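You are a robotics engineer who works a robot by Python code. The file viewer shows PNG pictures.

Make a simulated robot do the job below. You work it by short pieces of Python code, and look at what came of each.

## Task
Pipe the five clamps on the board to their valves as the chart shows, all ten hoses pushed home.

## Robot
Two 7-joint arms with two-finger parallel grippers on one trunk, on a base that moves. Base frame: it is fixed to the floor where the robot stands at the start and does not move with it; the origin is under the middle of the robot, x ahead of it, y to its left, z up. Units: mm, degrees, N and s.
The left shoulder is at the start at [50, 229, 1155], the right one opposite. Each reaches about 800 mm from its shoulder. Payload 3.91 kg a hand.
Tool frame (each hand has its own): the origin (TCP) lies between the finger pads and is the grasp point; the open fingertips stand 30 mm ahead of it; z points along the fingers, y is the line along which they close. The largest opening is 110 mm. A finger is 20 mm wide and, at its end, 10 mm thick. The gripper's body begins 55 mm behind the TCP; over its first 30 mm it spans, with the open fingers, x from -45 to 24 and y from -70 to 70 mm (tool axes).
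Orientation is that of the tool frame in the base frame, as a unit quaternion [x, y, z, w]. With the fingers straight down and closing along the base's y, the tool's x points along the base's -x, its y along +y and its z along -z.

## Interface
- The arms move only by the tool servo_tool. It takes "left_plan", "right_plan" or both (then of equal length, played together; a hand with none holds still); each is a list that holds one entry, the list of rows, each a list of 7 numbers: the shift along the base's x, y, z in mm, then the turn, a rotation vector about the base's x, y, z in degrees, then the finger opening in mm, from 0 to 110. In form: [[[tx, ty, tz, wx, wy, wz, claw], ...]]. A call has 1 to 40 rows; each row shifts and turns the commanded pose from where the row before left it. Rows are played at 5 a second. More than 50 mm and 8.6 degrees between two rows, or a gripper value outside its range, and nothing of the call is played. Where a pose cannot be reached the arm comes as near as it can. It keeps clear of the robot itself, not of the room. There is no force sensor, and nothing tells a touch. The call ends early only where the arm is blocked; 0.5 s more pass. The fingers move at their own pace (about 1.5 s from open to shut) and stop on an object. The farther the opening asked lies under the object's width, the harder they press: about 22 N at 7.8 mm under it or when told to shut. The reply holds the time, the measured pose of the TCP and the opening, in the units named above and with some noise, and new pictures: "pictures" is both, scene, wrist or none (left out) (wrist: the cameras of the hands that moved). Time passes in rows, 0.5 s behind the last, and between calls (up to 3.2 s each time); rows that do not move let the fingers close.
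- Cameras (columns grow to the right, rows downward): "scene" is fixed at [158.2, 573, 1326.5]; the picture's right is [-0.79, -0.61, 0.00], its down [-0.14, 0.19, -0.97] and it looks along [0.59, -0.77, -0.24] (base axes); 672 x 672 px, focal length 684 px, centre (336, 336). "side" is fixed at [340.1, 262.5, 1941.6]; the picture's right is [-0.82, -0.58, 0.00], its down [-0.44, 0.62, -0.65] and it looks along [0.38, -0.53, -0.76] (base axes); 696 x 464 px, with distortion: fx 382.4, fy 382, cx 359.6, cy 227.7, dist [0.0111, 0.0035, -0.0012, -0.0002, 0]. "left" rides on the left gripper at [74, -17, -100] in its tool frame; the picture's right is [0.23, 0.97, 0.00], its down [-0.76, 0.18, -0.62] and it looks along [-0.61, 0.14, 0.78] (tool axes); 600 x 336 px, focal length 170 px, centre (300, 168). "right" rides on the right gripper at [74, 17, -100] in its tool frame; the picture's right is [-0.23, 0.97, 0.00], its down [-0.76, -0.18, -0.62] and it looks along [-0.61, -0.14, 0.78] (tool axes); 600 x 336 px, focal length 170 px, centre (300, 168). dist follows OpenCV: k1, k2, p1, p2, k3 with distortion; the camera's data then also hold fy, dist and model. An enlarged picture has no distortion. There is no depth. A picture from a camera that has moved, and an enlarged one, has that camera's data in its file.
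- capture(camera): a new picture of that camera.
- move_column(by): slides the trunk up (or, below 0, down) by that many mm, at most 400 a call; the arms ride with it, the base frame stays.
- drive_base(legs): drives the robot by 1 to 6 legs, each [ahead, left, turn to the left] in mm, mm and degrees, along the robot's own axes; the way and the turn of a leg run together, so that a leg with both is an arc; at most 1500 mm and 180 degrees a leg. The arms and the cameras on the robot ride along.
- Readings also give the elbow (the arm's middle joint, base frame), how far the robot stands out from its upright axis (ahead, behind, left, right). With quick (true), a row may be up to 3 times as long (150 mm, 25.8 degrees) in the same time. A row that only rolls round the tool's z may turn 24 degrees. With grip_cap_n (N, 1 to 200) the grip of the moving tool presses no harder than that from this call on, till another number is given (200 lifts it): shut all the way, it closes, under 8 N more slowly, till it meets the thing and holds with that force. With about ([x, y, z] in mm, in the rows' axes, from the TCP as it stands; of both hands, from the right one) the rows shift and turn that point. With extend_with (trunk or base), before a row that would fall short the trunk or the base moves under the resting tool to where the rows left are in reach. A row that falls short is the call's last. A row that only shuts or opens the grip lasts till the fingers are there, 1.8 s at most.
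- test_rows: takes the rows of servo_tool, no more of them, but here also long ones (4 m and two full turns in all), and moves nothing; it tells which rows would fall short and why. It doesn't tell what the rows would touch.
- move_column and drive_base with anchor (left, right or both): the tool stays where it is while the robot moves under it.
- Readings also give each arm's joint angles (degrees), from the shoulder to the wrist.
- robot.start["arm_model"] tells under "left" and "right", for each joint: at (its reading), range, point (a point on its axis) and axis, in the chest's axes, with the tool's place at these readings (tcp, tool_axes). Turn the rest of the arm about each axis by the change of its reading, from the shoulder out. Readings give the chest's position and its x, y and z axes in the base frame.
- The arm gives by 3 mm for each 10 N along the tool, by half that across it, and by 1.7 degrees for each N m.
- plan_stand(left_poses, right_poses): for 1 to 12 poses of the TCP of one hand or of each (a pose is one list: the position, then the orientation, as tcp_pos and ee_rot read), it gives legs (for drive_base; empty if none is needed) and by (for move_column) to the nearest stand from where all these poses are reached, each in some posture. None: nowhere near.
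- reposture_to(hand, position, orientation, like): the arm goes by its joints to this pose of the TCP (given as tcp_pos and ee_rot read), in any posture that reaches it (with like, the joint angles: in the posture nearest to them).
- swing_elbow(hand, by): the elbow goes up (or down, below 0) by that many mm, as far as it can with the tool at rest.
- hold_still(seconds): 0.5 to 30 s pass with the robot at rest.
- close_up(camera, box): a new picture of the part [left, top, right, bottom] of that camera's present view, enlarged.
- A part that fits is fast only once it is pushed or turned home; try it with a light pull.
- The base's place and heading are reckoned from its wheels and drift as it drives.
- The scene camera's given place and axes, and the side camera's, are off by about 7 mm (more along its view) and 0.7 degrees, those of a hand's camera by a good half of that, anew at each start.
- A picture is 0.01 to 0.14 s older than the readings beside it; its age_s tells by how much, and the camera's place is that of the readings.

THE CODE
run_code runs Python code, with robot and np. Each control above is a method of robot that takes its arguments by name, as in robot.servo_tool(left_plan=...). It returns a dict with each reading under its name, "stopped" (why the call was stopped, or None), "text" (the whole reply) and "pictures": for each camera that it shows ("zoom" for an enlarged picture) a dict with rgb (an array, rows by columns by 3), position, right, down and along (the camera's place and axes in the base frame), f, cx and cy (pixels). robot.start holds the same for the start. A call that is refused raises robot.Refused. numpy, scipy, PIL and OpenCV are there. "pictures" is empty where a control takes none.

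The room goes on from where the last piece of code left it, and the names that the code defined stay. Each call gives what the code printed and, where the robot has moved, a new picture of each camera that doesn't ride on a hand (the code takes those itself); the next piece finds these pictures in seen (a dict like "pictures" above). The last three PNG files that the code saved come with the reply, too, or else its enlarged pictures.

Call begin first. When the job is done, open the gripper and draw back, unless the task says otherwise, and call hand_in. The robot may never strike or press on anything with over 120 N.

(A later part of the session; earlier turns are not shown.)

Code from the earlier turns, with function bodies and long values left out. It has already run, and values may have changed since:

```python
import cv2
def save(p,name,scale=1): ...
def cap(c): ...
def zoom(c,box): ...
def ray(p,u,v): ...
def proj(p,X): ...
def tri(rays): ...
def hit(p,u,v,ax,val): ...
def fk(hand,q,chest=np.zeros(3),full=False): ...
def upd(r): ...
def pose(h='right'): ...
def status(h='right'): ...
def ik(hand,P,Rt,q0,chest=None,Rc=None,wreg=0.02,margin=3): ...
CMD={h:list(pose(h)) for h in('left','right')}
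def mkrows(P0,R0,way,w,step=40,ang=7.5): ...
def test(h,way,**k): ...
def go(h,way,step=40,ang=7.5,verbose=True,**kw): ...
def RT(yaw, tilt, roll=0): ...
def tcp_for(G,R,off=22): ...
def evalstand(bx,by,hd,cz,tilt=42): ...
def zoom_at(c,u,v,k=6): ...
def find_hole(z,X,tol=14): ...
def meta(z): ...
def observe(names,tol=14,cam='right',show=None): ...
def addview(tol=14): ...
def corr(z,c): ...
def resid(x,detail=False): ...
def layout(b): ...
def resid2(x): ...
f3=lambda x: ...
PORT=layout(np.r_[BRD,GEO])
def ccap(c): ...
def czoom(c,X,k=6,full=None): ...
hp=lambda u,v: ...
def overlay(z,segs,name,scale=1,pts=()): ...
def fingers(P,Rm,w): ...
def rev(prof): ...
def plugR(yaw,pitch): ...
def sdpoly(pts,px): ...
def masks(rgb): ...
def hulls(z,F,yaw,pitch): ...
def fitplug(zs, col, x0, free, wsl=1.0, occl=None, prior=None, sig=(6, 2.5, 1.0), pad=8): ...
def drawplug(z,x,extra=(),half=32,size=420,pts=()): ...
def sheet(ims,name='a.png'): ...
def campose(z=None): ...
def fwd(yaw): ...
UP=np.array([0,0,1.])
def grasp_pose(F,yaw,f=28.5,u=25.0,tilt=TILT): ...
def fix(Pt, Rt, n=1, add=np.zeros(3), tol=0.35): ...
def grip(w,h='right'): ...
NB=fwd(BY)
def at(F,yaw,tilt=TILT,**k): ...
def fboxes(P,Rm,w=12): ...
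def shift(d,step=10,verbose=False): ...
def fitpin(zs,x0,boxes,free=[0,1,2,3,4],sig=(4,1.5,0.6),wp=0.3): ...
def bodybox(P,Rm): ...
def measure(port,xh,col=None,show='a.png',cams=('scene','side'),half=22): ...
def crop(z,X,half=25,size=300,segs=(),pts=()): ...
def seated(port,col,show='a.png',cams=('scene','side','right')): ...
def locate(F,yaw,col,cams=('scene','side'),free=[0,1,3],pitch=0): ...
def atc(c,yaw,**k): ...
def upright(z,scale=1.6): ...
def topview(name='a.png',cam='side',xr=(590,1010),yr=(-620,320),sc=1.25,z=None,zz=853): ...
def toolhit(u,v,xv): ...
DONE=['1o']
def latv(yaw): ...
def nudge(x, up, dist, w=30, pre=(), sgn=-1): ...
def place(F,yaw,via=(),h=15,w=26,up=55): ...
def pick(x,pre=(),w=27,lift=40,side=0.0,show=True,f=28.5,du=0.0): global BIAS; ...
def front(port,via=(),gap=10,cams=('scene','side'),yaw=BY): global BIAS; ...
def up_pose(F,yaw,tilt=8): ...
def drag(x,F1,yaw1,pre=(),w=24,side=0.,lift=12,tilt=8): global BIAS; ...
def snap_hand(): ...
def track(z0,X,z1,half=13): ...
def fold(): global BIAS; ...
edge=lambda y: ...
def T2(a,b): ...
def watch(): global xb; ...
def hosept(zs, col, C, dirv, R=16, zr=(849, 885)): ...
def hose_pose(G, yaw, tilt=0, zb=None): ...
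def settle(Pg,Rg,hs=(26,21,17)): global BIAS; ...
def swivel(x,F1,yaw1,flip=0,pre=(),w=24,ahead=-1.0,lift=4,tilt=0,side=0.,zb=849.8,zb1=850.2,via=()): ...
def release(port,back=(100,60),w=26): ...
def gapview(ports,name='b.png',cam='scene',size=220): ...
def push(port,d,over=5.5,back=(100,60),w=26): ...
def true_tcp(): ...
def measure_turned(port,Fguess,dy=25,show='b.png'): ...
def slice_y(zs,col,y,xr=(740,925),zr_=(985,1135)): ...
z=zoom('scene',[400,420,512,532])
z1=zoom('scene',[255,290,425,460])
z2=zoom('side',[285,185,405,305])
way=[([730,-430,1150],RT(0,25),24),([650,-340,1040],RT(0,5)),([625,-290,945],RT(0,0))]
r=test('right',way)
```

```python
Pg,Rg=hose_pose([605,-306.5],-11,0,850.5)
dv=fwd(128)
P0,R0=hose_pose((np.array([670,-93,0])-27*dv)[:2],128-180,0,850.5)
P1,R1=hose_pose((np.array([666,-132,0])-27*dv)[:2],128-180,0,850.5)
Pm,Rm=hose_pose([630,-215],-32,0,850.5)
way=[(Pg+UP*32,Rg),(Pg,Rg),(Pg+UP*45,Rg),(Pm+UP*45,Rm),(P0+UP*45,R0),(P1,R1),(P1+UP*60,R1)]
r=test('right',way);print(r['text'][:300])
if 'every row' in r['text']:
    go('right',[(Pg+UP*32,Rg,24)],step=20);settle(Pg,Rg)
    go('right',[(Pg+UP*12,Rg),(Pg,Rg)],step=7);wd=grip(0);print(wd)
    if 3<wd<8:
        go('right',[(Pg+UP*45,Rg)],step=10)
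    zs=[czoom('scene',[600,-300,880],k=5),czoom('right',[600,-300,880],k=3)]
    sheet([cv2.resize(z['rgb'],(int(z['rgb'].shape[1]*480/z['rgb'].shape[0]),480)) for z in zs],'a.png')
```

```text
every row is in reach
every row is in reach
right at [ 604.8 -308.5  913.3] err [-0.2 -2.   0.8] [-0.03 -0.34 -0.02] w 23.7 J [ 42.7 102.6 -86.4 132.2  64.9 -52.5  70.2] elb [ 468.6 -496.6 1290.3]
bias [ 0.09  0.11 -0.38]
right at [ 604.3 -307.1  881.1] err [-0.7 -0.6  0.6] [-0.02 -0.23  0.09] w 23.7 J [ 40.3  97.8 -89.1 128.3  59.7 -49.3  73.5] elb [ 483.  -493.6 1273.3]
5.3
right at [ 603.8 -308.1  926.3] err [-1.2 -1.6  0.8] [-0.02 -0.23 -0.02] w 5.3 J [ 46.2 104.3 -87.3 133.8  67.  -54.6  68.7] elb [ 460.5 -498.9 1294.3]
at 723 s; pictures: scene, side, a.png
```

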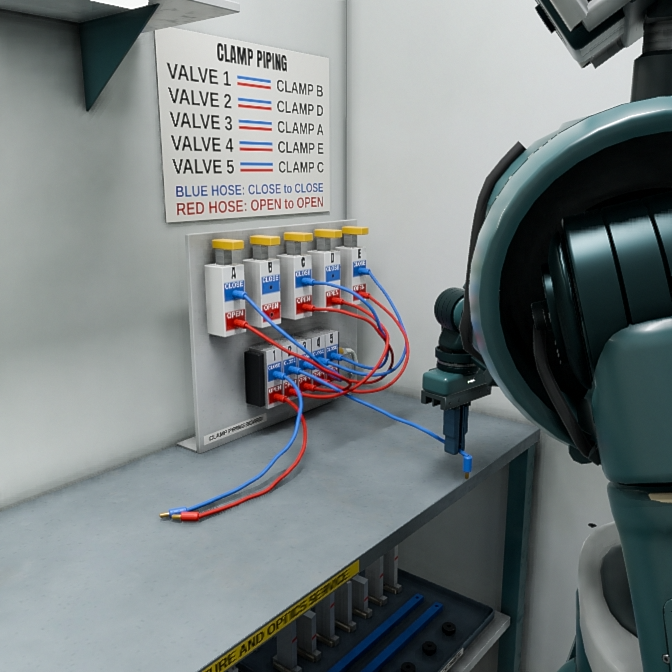

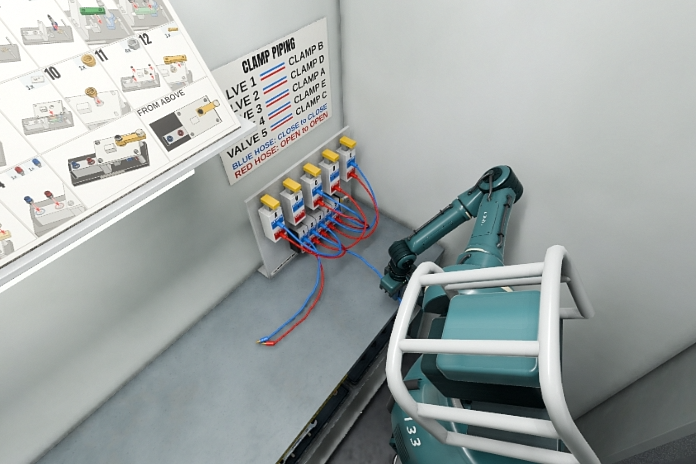

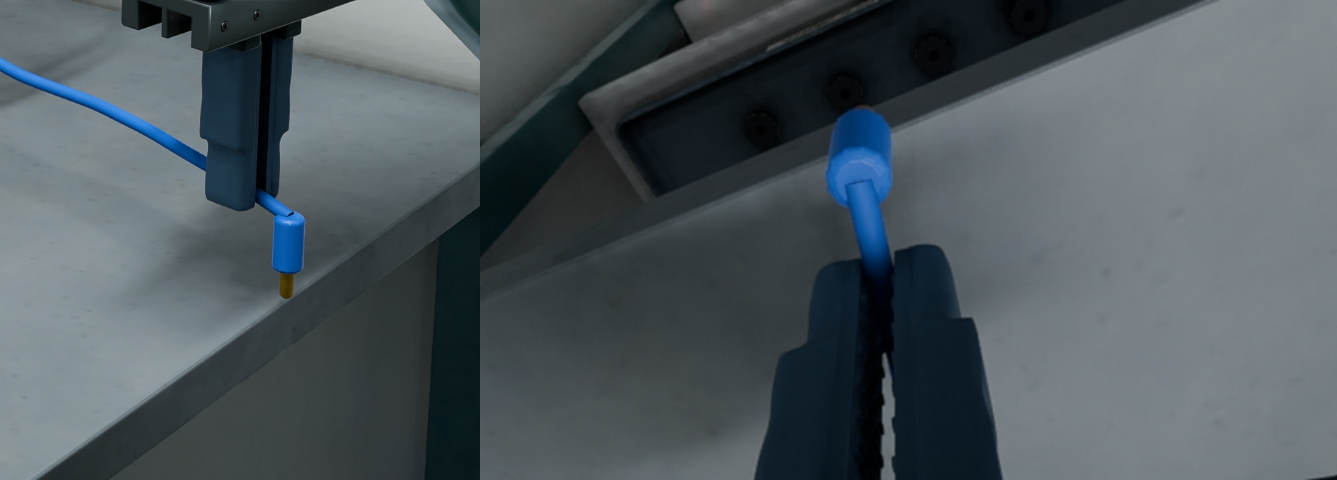

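```python
Pm,Rm=hose_pose([635,-215],-32,0,850.5)
go('right',[(Pm+UP*45,Rm),(P0+UP*45,R0)],step=14,ang=5);upd(robot.hold_still(seconds=1.0))
ims=[crop(czoom('scene',[670,-93,880],k=5),[670,-100,880],half=60,size=400)]
go('right',[(P0+UP*35,R0),(0.5*(P0+P1)+UP*26,R0),(P1+UP*10,R1),(P1+UP*2,R1)],step=5);upd(robot.hold_still(seconds=0.5))
ims.append(crop(czoom('scene',[670,-113,860],k=5),[670,-115,860],half=60,size=400))
ims.append(crop(czoom('right',[670,-113,860],k=3),[670,-115,860],half=60,size=400))
sheet(ims,'a.png')
```

```text
right at [ 686.1 -114.5  927.4] err [-0.52 -0.22  1.9 ] [ 0.06 -0.41  0.3 ] w 5.3 J [ 54.   62.3 -76.5 120.7  66.1 -82.2 130.3] elb [ 607.9 -400.7 1165.9]
right at [ 682.  -154.1  885.7] err [-0.62 -0.82  3.2 ] [ 0.05 -0.15  0.3 ] w 5.3 J [ 48.   67.2 -78.4 118.5  62.3 -73.8 125.7] elb [ 585.8 -424.6 1166.5]
at 732 s; pictures: scene, side, a.png
```

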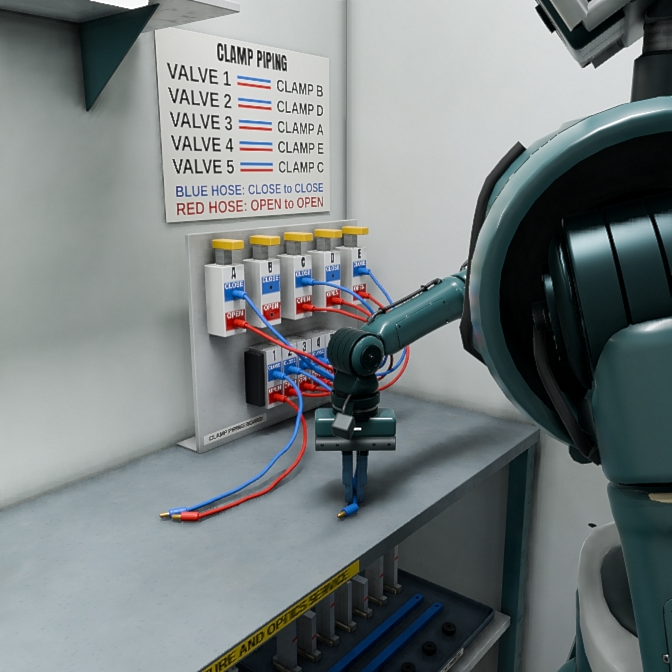

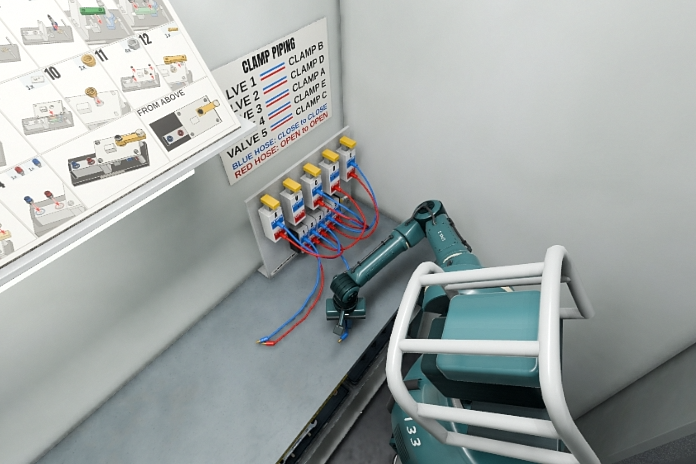

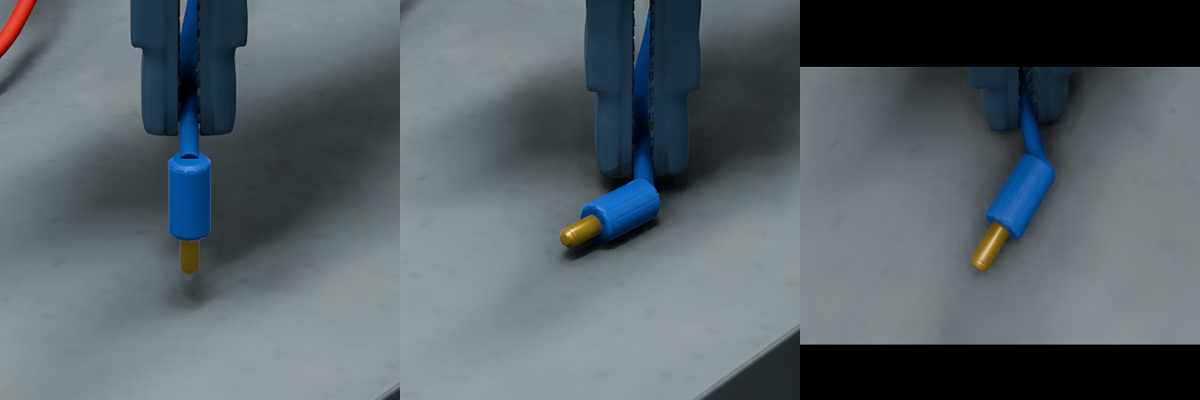

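```python
Pe,Re=CMD['right'][0].copy(),CMD['right'][1].copy()
go('right',[(Pe,Re,w_) for w_ in(8.5,8.5,8.5,8.5,12,12,12,15,15,18,24,24)],verbose=False)
go('right',[(Pe+UP*70,Re)],step=15)
go('right',[([660,-260,1050],RT(0,15))],step=35)
upd(robot.hold_still(seconds=1.0))
x,c,zs=locate([665,-108],95,'b',cams=('scene','side'),free=[0,1,3]);print(x,c)
sheet([drawplug(z,x,half=45,size=400) for z in zs],'a.png')
```

```text
right at [ 683.5 -153.7  954.6] err [ 0.88 -0.42  2.1 ] [ 0.05 -0.15  0.3 ] w 24.0 J [ 57.3  71.5 -76.4 125.4  71.4 -81.5 126.2] elb [ 585.  -430.4 1193.8]
right at [ 659.3 -258.4 1051.3] err [-0.7  1.6  1.3] [-0.13 -0.51  0.1 ] w 24.0 J [ 61.6 105.8 -70.6 143.9  73.7 -71.9  63.6] elb [ 444.2 -504.2 1292.3]
[ 669.28 -110.37  854.8    91.08    0.  ] 42.26165215498411
at 739 s; pictures: scene, side, a.png
```

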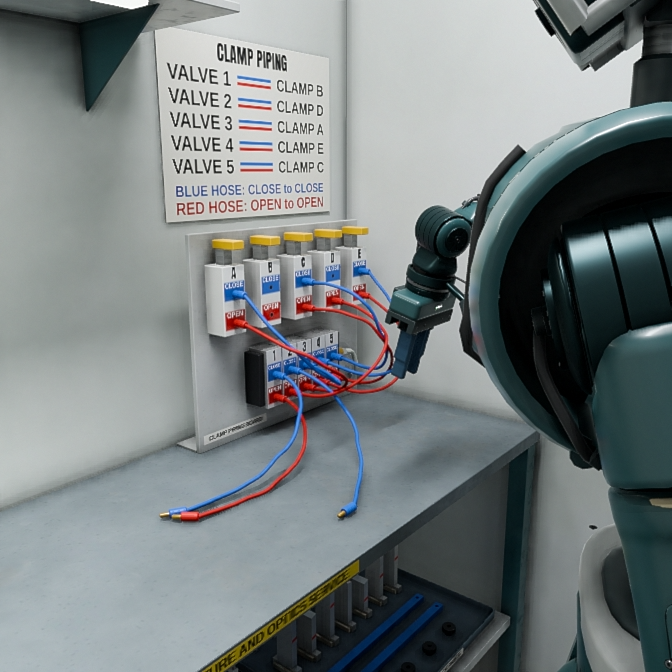

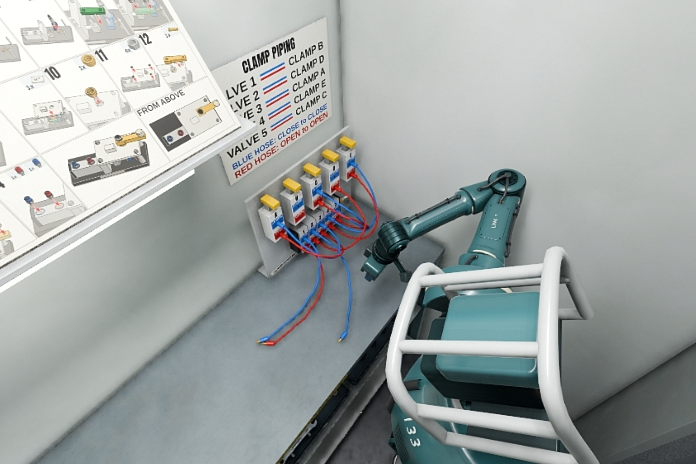

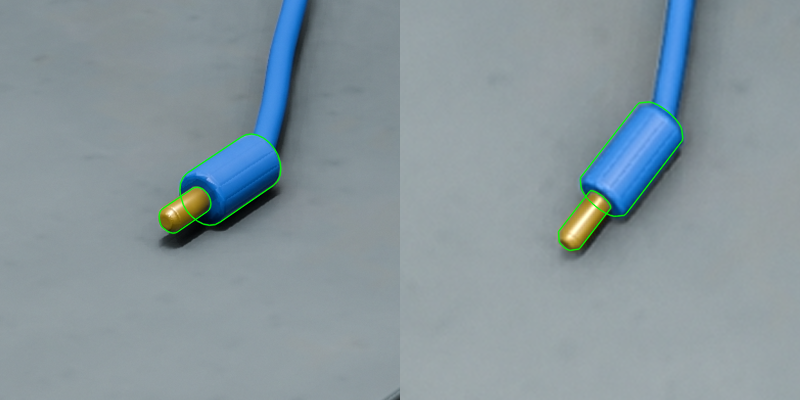

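```python
pre=[([660,-250,1080],RT(55,35))]
Pt,Rg=at(x[:3],x[3],f=30)
r=test('right',pre+[(Pt+UP*55,Rg),(Pt,Rg)]);print(r['text'][:200])
pick(x,pre=pre,lift=30,f=30.0,w=24,du=-0.4);fold();status()
```

```text
right hand would fall short: row 1, 2 (row 1: joint 4 at its end (1 is at the shoulder); short by 6.0 mm and 9.0 degrees; another posture of the arm reaches the last pose; with extend_with the robot looks for a place from which the rows are in reach)
right hand would fall short: row 1, 2 (row 1: joint 4 at its end (1 is at the shoulder); short by 6.0 mm and 9.0 degrees; another posture of the arm reaches the last pose; with extend_with the robot l
time_s: 739.3
left_tcp_pos: [288.3, 475.2, 551.1]
left_ee_rot: [-0.128, 0.98, 0.154, 0.016]
left_width: 110.0
left_joint angles: [-15.6, 18.1, 0.3, 56.1, 0.2, -35.5, -0.3]
left_elbow: [138.4, 300.2, 962.1]
right_tcp_pos: [663.1, -258.2, 1053.0]
right_ee_rot: [-0.058, 0.987, 0.019, 0.148]
right_width: 24.0
right_joint angles: [61.7, 108.6, -71.1, 143.8, 75.1, -66.8, 54.6]
right_elbow: [430.0, -504.8, 1295.6]
right hand out of reach, approached as far as the arm can: row 2 (row 2: joint 4 at its end (1 is at the shoulder); short by 5.0 mm and 7.0 degrees)
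right joints allow a turn about the tool's z of: [120.0, -230.0]
trunk travel left (down, up): [-474.0, 29.0]
robot x, y, heading: [263.4, -4.2, 21.0]
stands out: [313.0, 295.0, 511.0, 595.0]
chest position: [263.5, -2.3, 1255.3]
chest axes: [[0.9366, 0.3505, -0.0002], [-0.3505, 0.9366, 0.0], [0.0002, 0.0001, 1.0]]
right at [ 663.1 -258.2 1053. ] err [  -6.75 -117.83  141.6 ] [-16.41  15.94 -82.95] w 24.0 J [ 61.7 108.6 -71.1 143.8  75.1 -66.8  54.6] elb [ 430.  -504.8 1295.6]
Traceback (most recent call last):
  File "code124", line 4, in <module>
    pick(x,pre=pre,lift=30,f=30.0,w=24,du=-0.4);fold();status()
    ~~~~^^^^^^^^^^^^^^^^^^^^^^^^^^^^^^^^^^^^^^^
  File "code55", line 10, in pick
    assert np.linalg.norm(pose()[0]-CMD['right'][0])<6
           ^^^^^^^^^^^^^^^^^^^^^^^^^^^^^^^^^^^^^^^^^^^
AssertionError
at 739 s; pictures: scene, side
```

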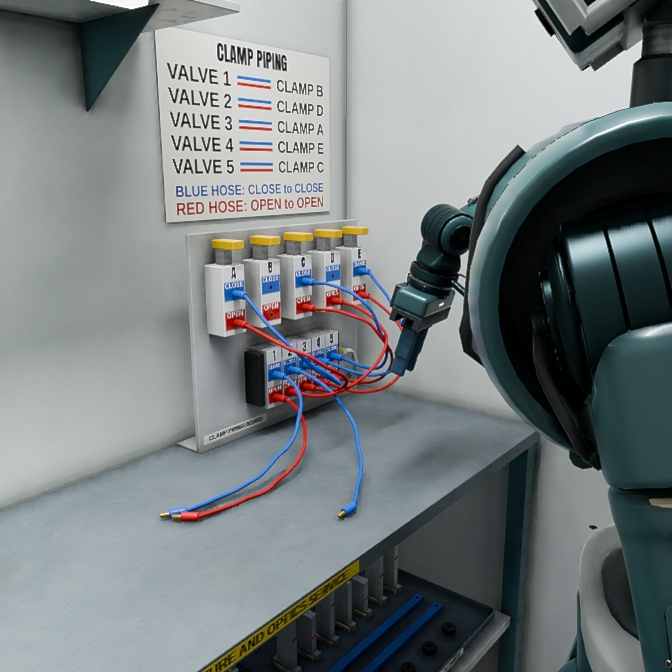

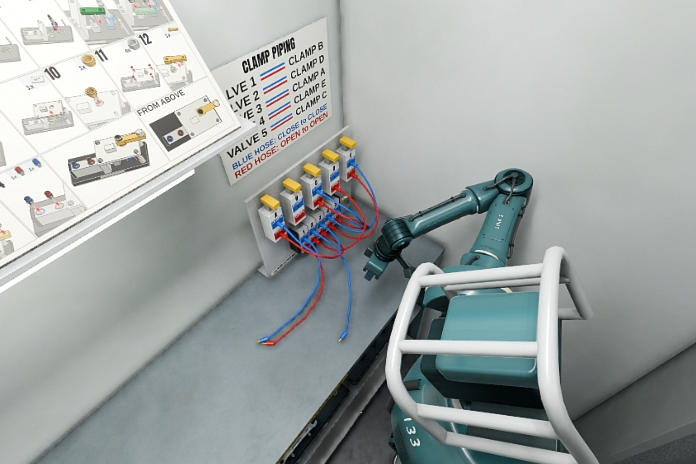

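```python
upd(robot.hold_still(seconds=0.5));CMD['right']=list(pose());BIAS=np.zeros(3)
pre=[([665,-250,1000],RT(12,17)),([665,-220,990],RT(55,33))]
r=test('right',pre+[(Pt+UP*55,Rg),(Pt,Rg)]);print(r['text'][:200])
if 'every row' in r['text']:
    pick(x,pre=pre,lift=30,f=30.0,w=24,du=-0.4);fold();status()
```

```text
every row is in reach
every row is in reach
right at [ 668.5 -141.2  913. ] err [-1.35 -0.83  1.6 ] [0.48 0.07 0.23] w 24.0 J [ 45.8  84.2 -83.9 118.5 103.3 -30.7 -57.8] elb [ 534.4 -471.9 1221.1]
bias [-0.92 -0.42  1.09] down err [0.35 0.47 0.  ]
width 11.6
right tcp [671.1, -140.9, 910.2] q [0.677, -0.66, -0.232, -0.229] w 11.6 J [45.0, 83.7, -83.1, 118.3, 101.7, -30.7, -56.6] elb [533.8, -469.7, 1218.6] chest [263.6, -3.4, 1255.5] t 747.7
at 748 s; pictures: scene, side, p.png
```

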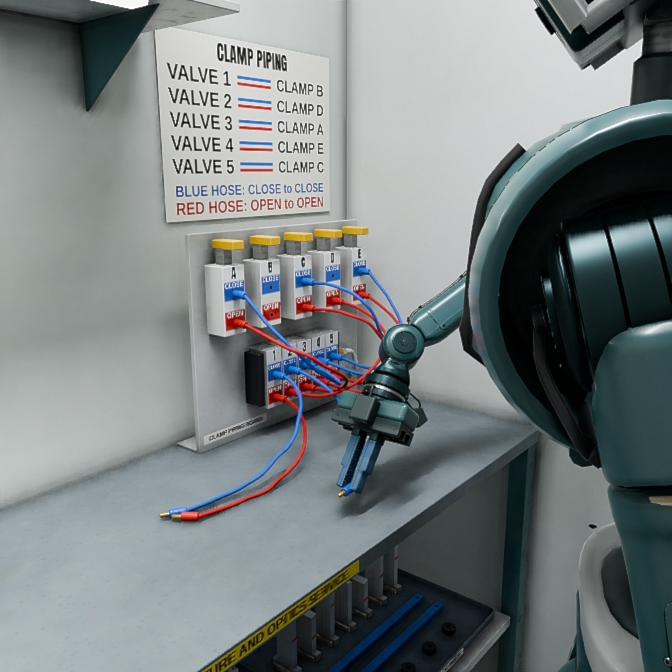

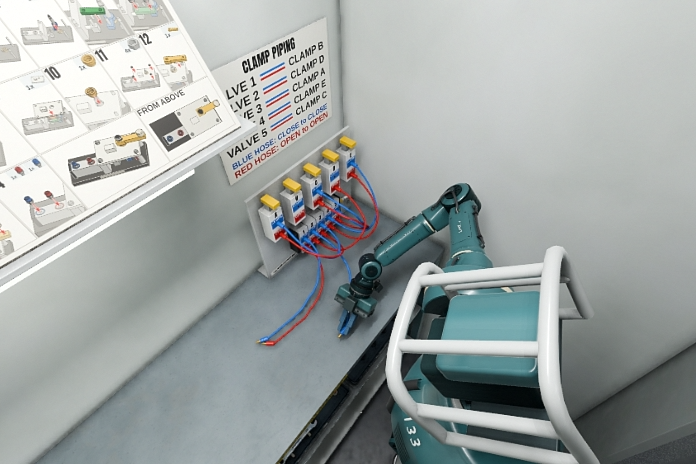

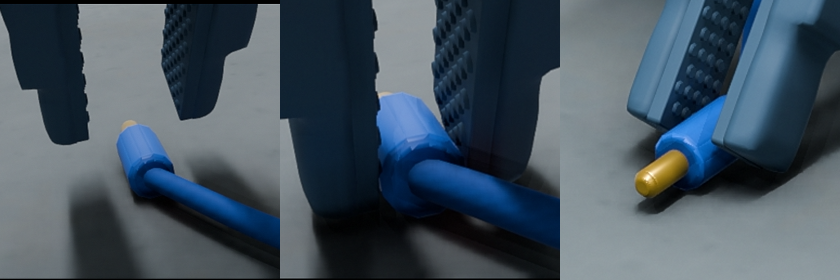

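```python
via=[at([680,-130,920],85),at([690,-260,975],45),at([725,-380,1065],10),at([795,-435,1120],-2),at([860,-441,1125],-2)]
r=test('right',via);print(r['text'][:200])
if 'every row' in r['text']:
    go('right',via[:4],step=20,ang=6)
    z1=zoom('scene',[265,230,445,410]);z2=zoom('side',[285,165,415,295])
    sheet([cv2.resize(z['rgb'],(int(z['rgb'].shape[1]*560/z['rgb'].shape[0]),560)) for z in (z1,z2)],'a.png')
```

```text
every row is in reach
every row is in reach
right at [ 765.7 -434.2 1145.4] err [-0.82 -0.19  0.4 ] [-0.02 -0.07 -0.07] w 11.6 J [ 42.2 129.2 -59.9 117.9  93.8 -33.   26.9] elb [ 370.4 -475.2 1393.9]
at 753 s; pictures: scene, side, a.png
```

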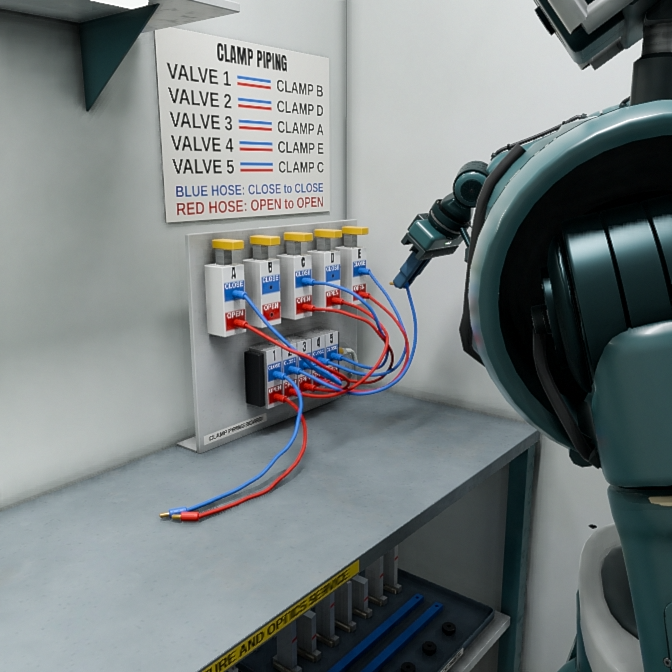

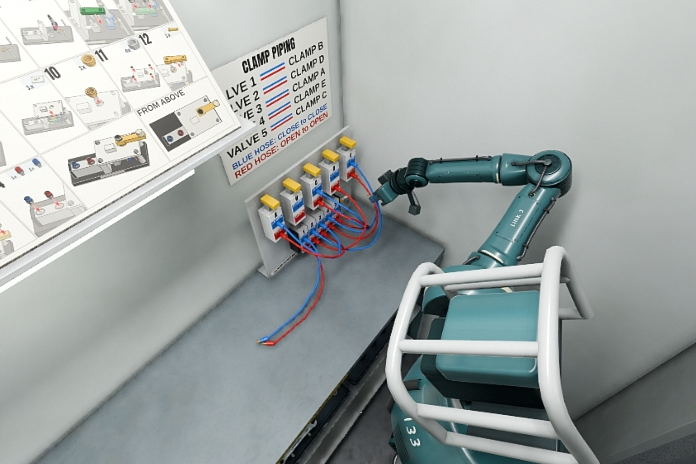

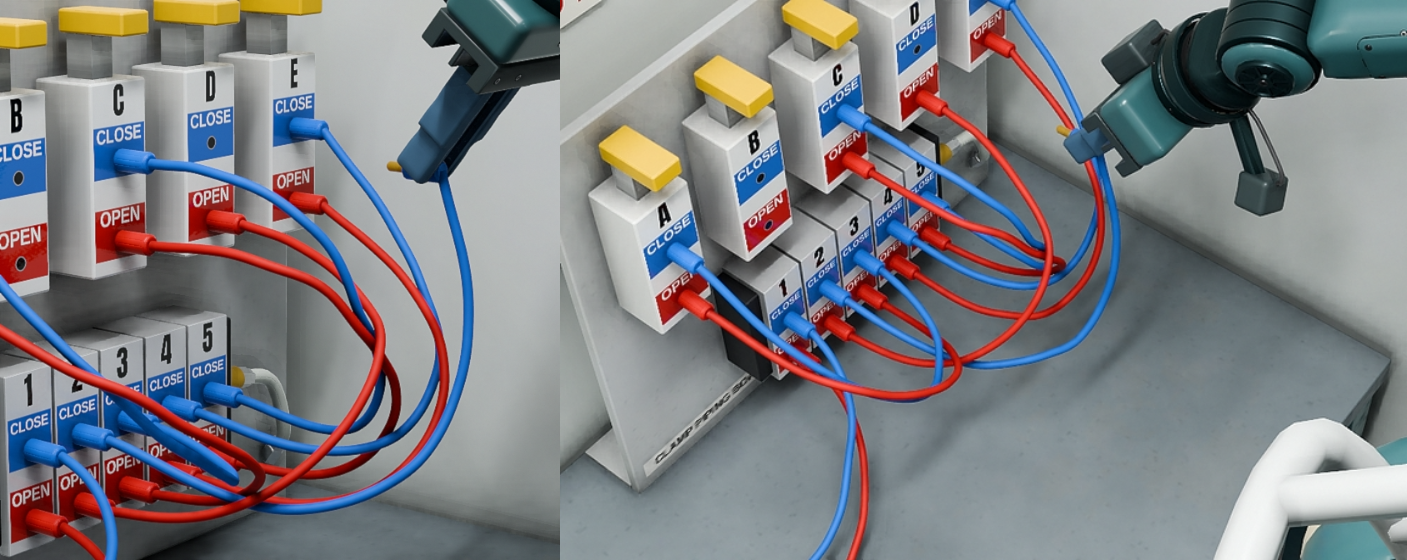

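```python
x,d=front('Dc',via=via[4:]);fold();status();print(x,d)
```

```text
right at [ 858.6 -437.6 1147. ] err [-1.18  0.92  0.65] [-0.02 -0.07 -0.27] w 11.6 J [ 33.9 111.5 -44.   99.4  91.2 -43.5  24.6] elb [ 451.4 -489.7 1348.7]
tip gap 11.15 left 0.27 up 0.81 yaw -1.8 pitch 0.1 cost 1.1 F-TCP [ 27.13   0.76 -24.27]
bias [-0.53  0.86  0.14] F-trueTCP [ 27.66  -0.1  -24.41]
right tcp [887.7, -439.5, 1146.6] q [0.013, 0.945, -0.005, 0.326] w 11.6 J [31.7, 104.7, -37.4, 92.7, 89.1, -48.4, 21.4] elb [477.4, -490.5, 1320.5] chest [263.5, -3.5, 1255.4] t 757.4
[ 915.43 -439.49 1121.94   -1.79    0.09] [-11.13   0.62   0.81]
at 757 s; pictures: scene, side, a.png
```

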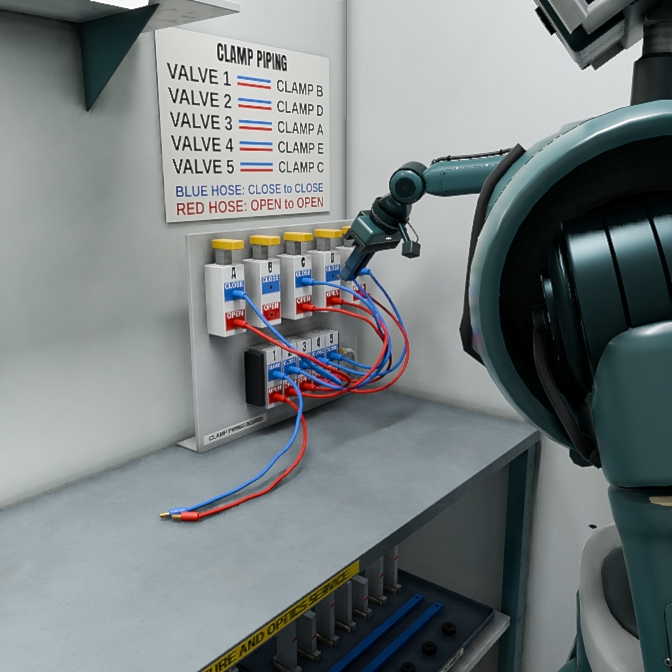

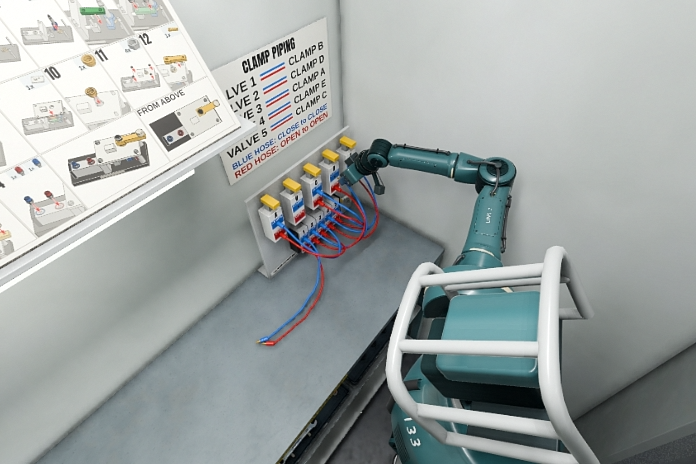

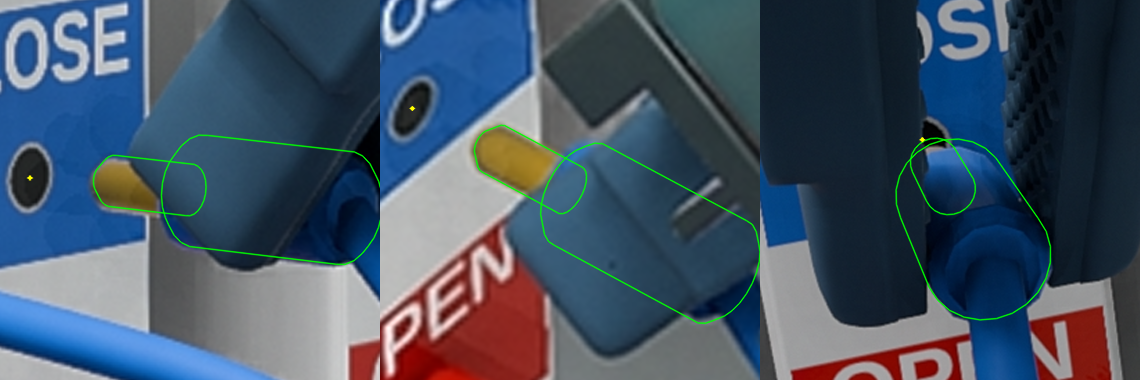

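```python
ok=push('Dc',d-UP*0.4);status()
if ok:
    DONE.append('Dc');gapview(['Cc','Dc','Ec','Ac'],size=280)
```

```text
cmd depth 4.5 true 3.29 up 1.18 readdefl -2.6
  cmd depth 18.5 true 13.50 up 1.71 readdefl -5.3
  cmd depth 12.7 true 12.84 up 0.82 readdefl 0.4
  cmd depth 10.5 true 11.91 up 0.22 readdefl 2.4
  cmd depth 12.7 true 12.27 up 0.49 readdefl 0.3
Dc CHECK
right tcp [911.8, -441.7, 1146.6] q [0.012, 0.945, -0.004, 0.328] w 11.6 J [30.5, 97.3, -30.1, 86.7, 84.9, -54.2, 18.7] elb [497.1, -489.5, 1287.8] chest [262.4, -2.0, 1254.6] t 761.9
at 762 s; pictures: scene, side, 1992_zoom.png, 1995_zoom.png, 1998_zoom.png
```

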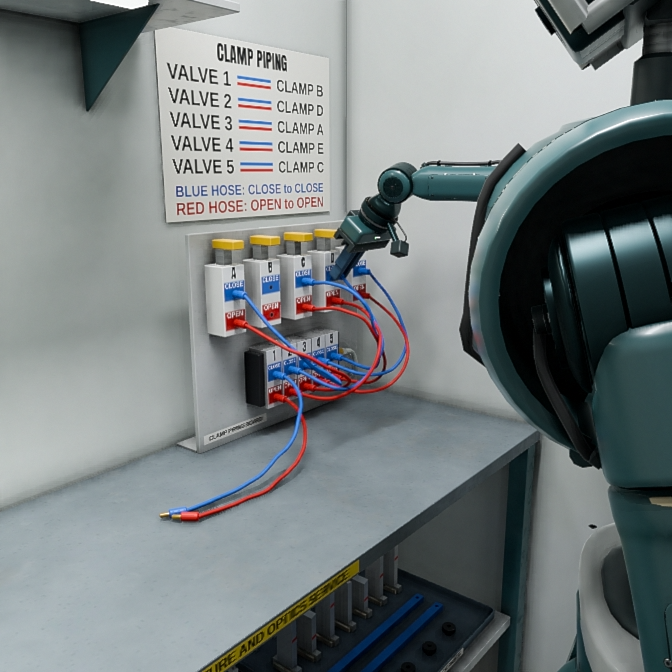

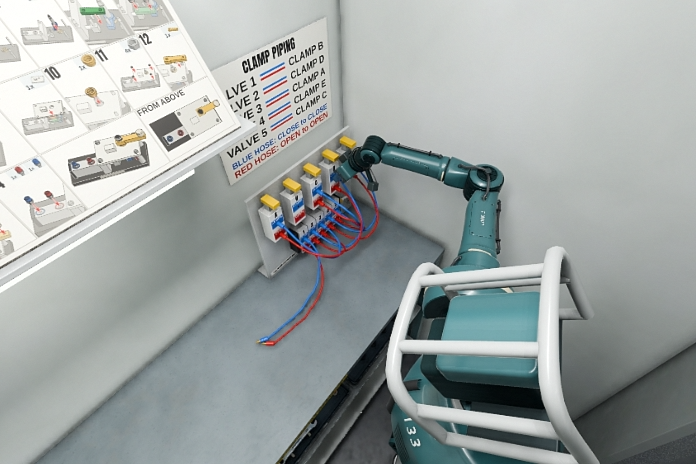

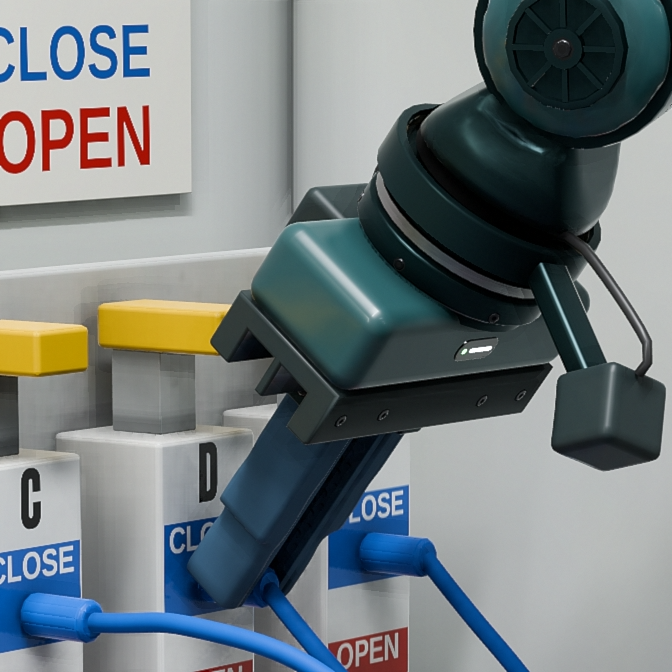

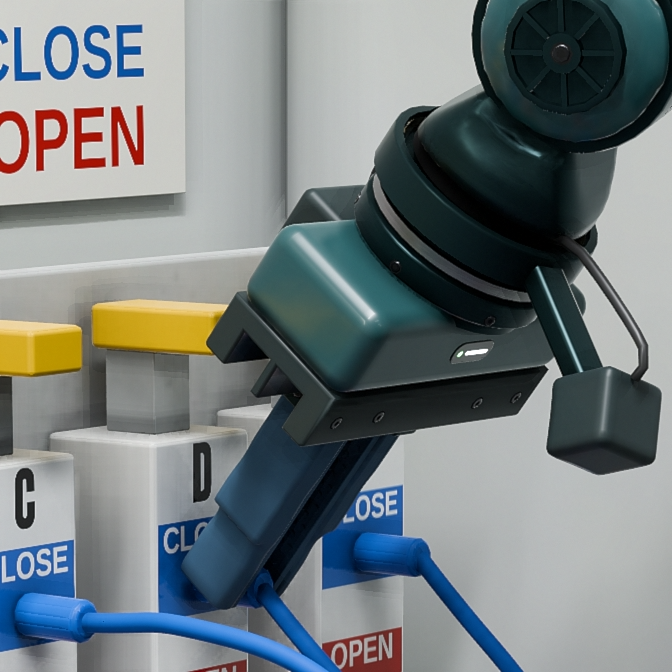

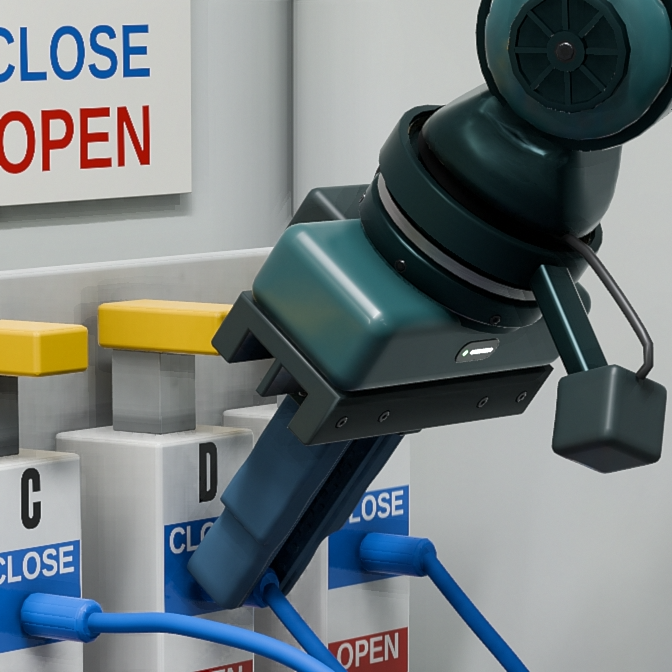

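```python
def retest(depths):
    z0,X0=snap_hand();C0=CMD['right'][0].copy()
    for dd in depths:
        go('right',[(C0+NB*dd,CMD['right'][1])],step=3,verbose=False);upd(robot.hold_still(seconds=0.5))
        t=track(z0,X0,snap_hand()[0]);print('cmd %.1f true %.2f up %.2f defl %.1f'%(dd,t[0],t[1],(pose()[0]-CMD['right'][0])@NB))
retest([4.5,0,-2.5,0,3,0])
zs=[czoom(c,PORT['Dc']-NB*10) for c in('scene','side','right')]
sheet([crop(z,PORT['Dc']-NB*10,half=22,size=360) for z in zs],'a.png')
```

```text
cmd 4.5 true 1.53 up 1.25 defl -4.0
cmd 0.0 true 0.53 up 0.14 defl 0.2
cmd -2.5 true -0.28 up -0.33 defl 2.4
cmd 0.0 true -0.16 up 0.38 defl -0.0
cmd 3.0 true 0.27 up 0.97 defl -2.8
cmd 0.0 true 0.38 up 0.52 defl 0.1
at 768 s; pictures: scene, side, a.png
```

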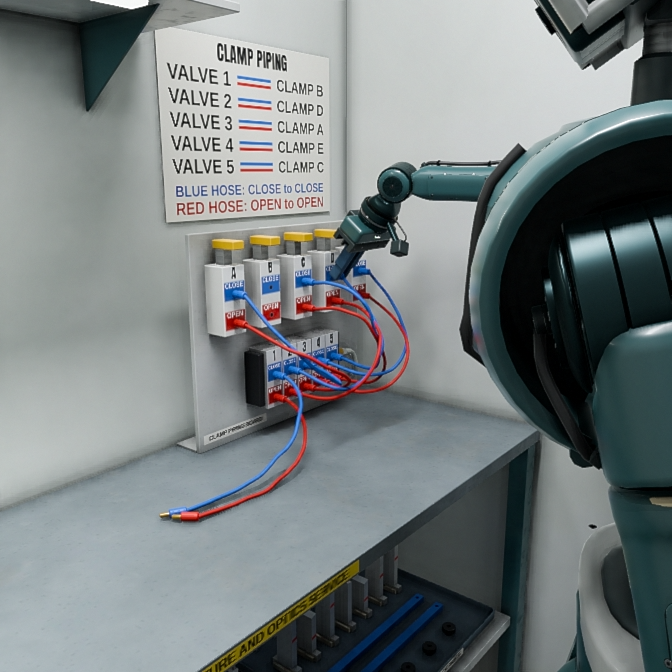

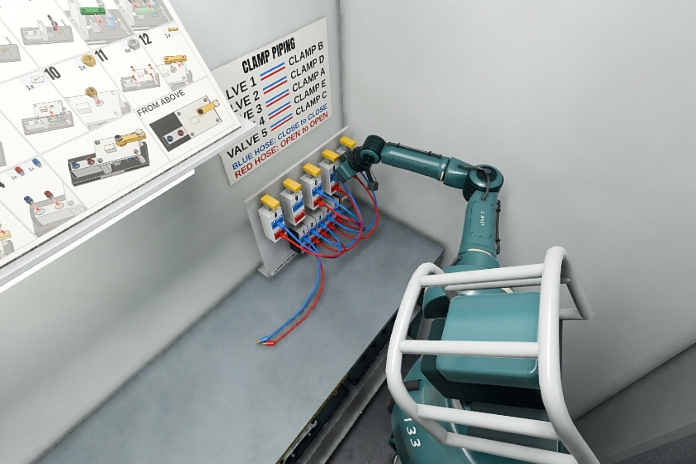

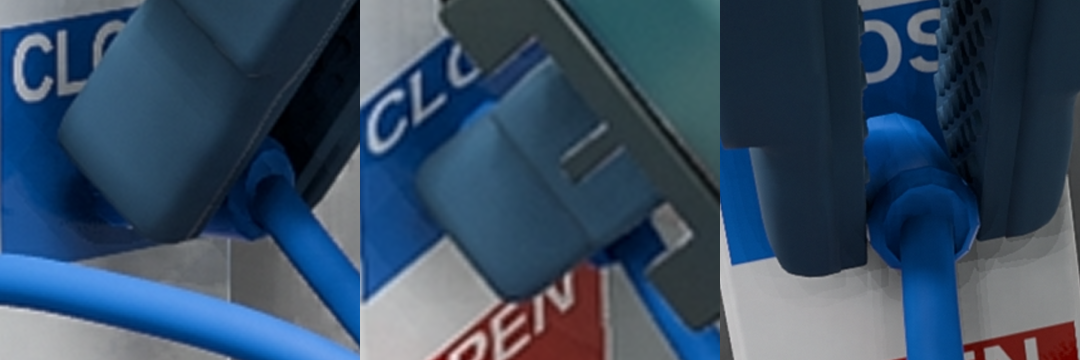

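```python
release('Dc');DONE.append('Dc');gapview(['Cc','Dc','Ec','Ac'],size=280)
go('right',[([700,-450,1170],RT(10,28))],step=35);upd(robot.hold_still(seconds=0.5))
topview('a.png',xr=(720,1000),yr=(-330,90),sc=2.2)
```

```text
right at [ 701.2 -449.6 1170.6] err [1.2 0.4 0.6] [-0.08 -0.25  0.38] w 25.4 J [ 57.9 134.3 -63.6 116.1 112.9 -54.5  -5.1] elb [ 312.7 -477.9 1369.3]
at 772 s; pictures: scene, side, s.png, b.png, a.png
```

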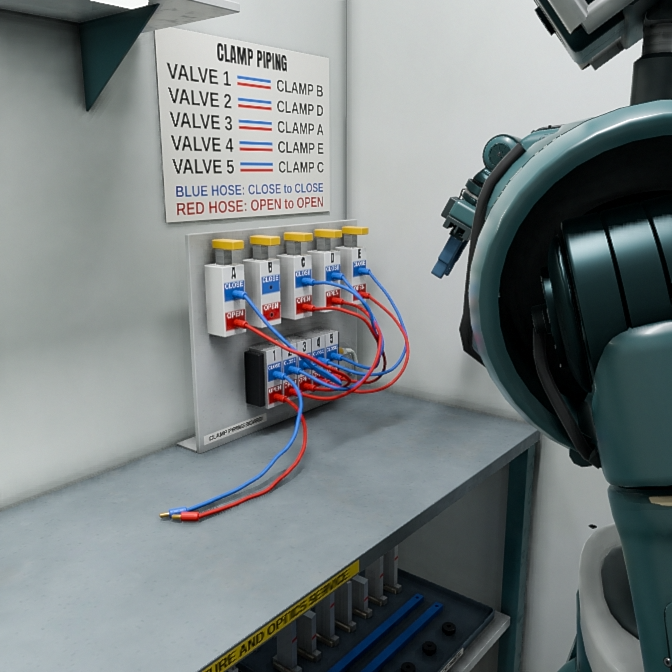

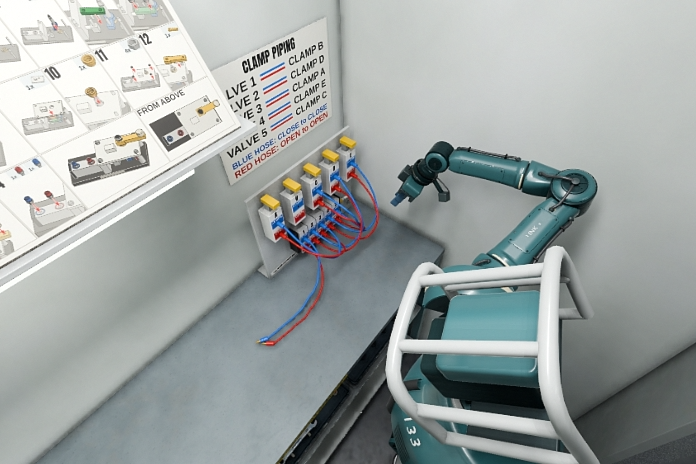

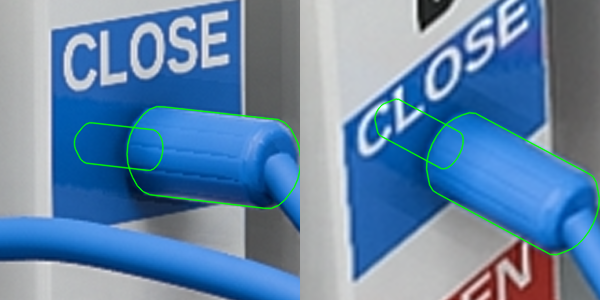

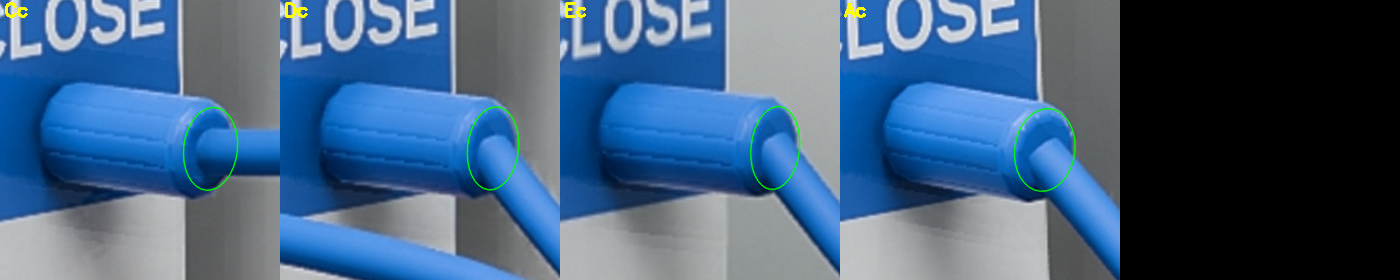

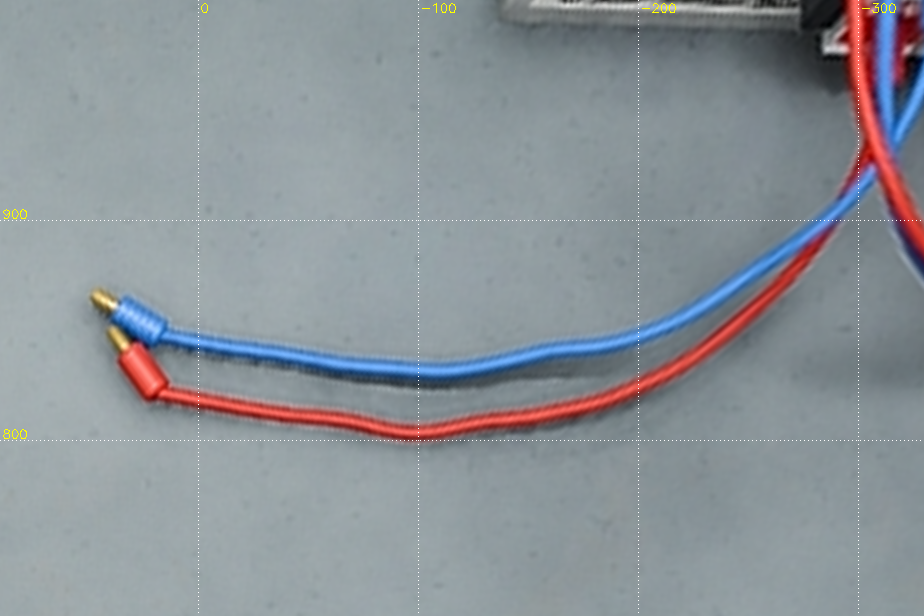

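```python
zs=[czoom(c,[830,-10,853],k=5) for c in('scene','side')]
for yy in (5,-10,-25,-40):
    print(yy,hosept(zs,'r',[818,yy],[0,1,0],R=16,zr=(849,870)),hosept(zs,'b',[842,yy],[0,1,0],R=16,zr=(849,870)))
Pg,Rg=hose_pose([818,-11],82,0,849.6)
dv=fwd(105)
P0,R0=hose_pose((np.array([748,8,0])-27*dv)[:2],105,0,850.5)
P1,R1=hose_pose((np.array([744,-30,0])-27*dv)[:2],105,0,850.5)
way=[([690,-300,1080],RT(35,20)),([720,-120,1000],RT(70,5)),(Pg+UP*60,Rg),(Pg,Rg),(Pg+UP*45,Rg),(P0+UP*45,R0),(P1,R1),(P1+UP*60,R1)]
r=test('right',way);print(r['text'][:400])
```

```text
5 (array([818.5,   5. , 855. ]), 4.8) (array([844.5,   5. , 856.5]), 4.0)
-10 (array([816.5, -10. , 853.5]), 4.9) (array([842. , -10. , 856.5]), 4.1)
-25 (array([814.5, -25. , 852.5]), 5.0) (array([839.5, -25. , 857. ]), 4.2)
-40 (array([812.5, -40. , 852. ]), 4.8) (array([837.5, -40. , 857.5]), 4.2)
every row is in reach
every row is in reach
at 772 s; pictures: scene, side, 2052_zoom.png, 2054_zoom.png
```

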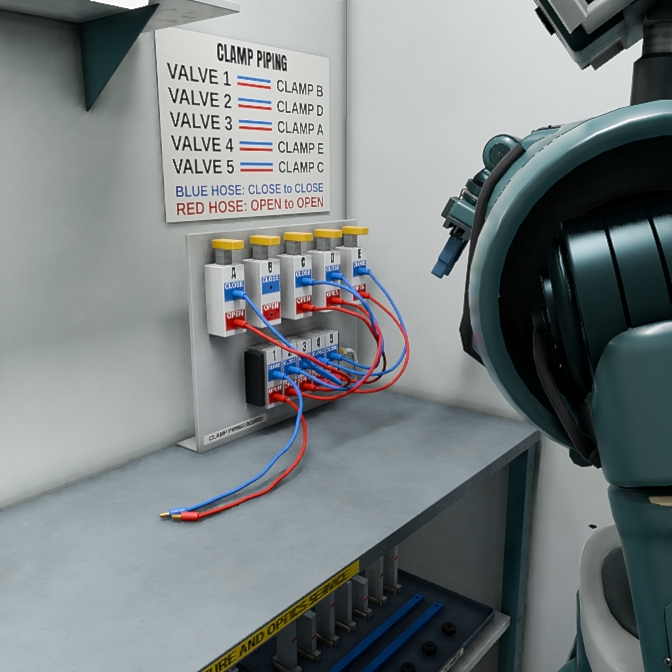

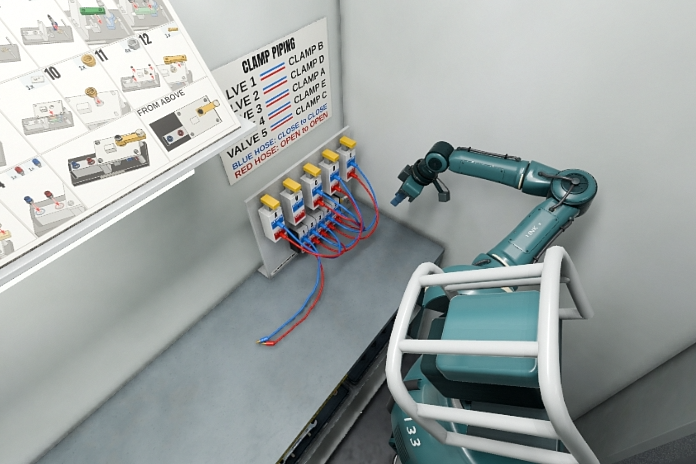

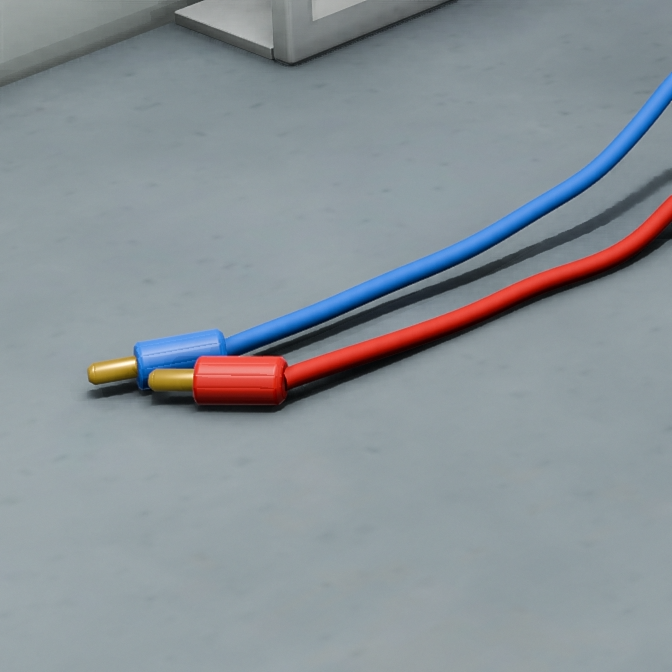

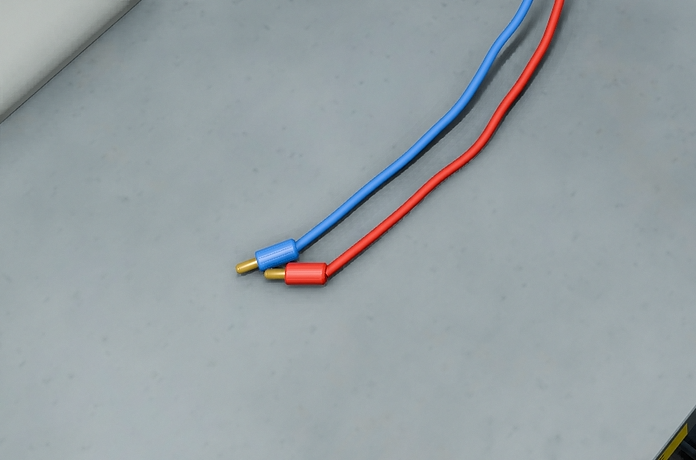

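```python
Pg,Rg=hose_pose([816.7,-8],82,0,849.4)
go('right',[([690,-300,1080],RT(35,20),16),([720,-120,1000],RT(70,5)),(Pg+UP*60,Rg),(Pg+UP*32,Rg,None,18)],step=32)
settle(Pg,Rg)
go('right',[(Pg+UP*12,Rg),(Pg,Rg)],step=7);wd=grip(0);print(wd)
if 3<wd<8:
    go('right',[(Pg+UP*6,Rg),(Pg+[-25,-6,25],Rg),(Pg+[-40,-6,48],Rg)],step=8)
zs=[czoom('scene',[800,0,880],k=5),czoom('side',[800,0,880],k=5)]
sheet([cv2.resize(z['rgb'],(int(z['rgb'].shape[1]*440/z['rgb'].shape[0]),440)) for z in zs],'a.png')
```

```text
right at [817.   -9.9 913.1] err [ 0.3 -1.9  1.7] [ 0.47 -0.2   0.13] w 15.7 J [ 54.6  32.9 -62.3  80.8  60.3 -90.8 -21.3] elb [ 653.5 -265.2 1105.1]
bias [ 0.42 -1.31  0.05]
right at [815.5  -7.5 880.4] err [-1.2  0.5  1. ] [ 0.47 -0.2   0.13] w 15.7 J [ 52.4  31.3 -63.3  77.1  58.4 -86.9 -22.6] elb [ 650.5 -258.7 1094.7]
5.3
right at [777.2 -14.4 928.3] err [ 0.5 -0.4  0.9] [0.17 0.15 0.13] w 5.3 J [ 53.3  37.  -62.9  92.5  61.9 -93.7 -13.9] elb [ 654.2 -287.7 1108.4]
at 782 s; pictures: scene, side, a.png
```

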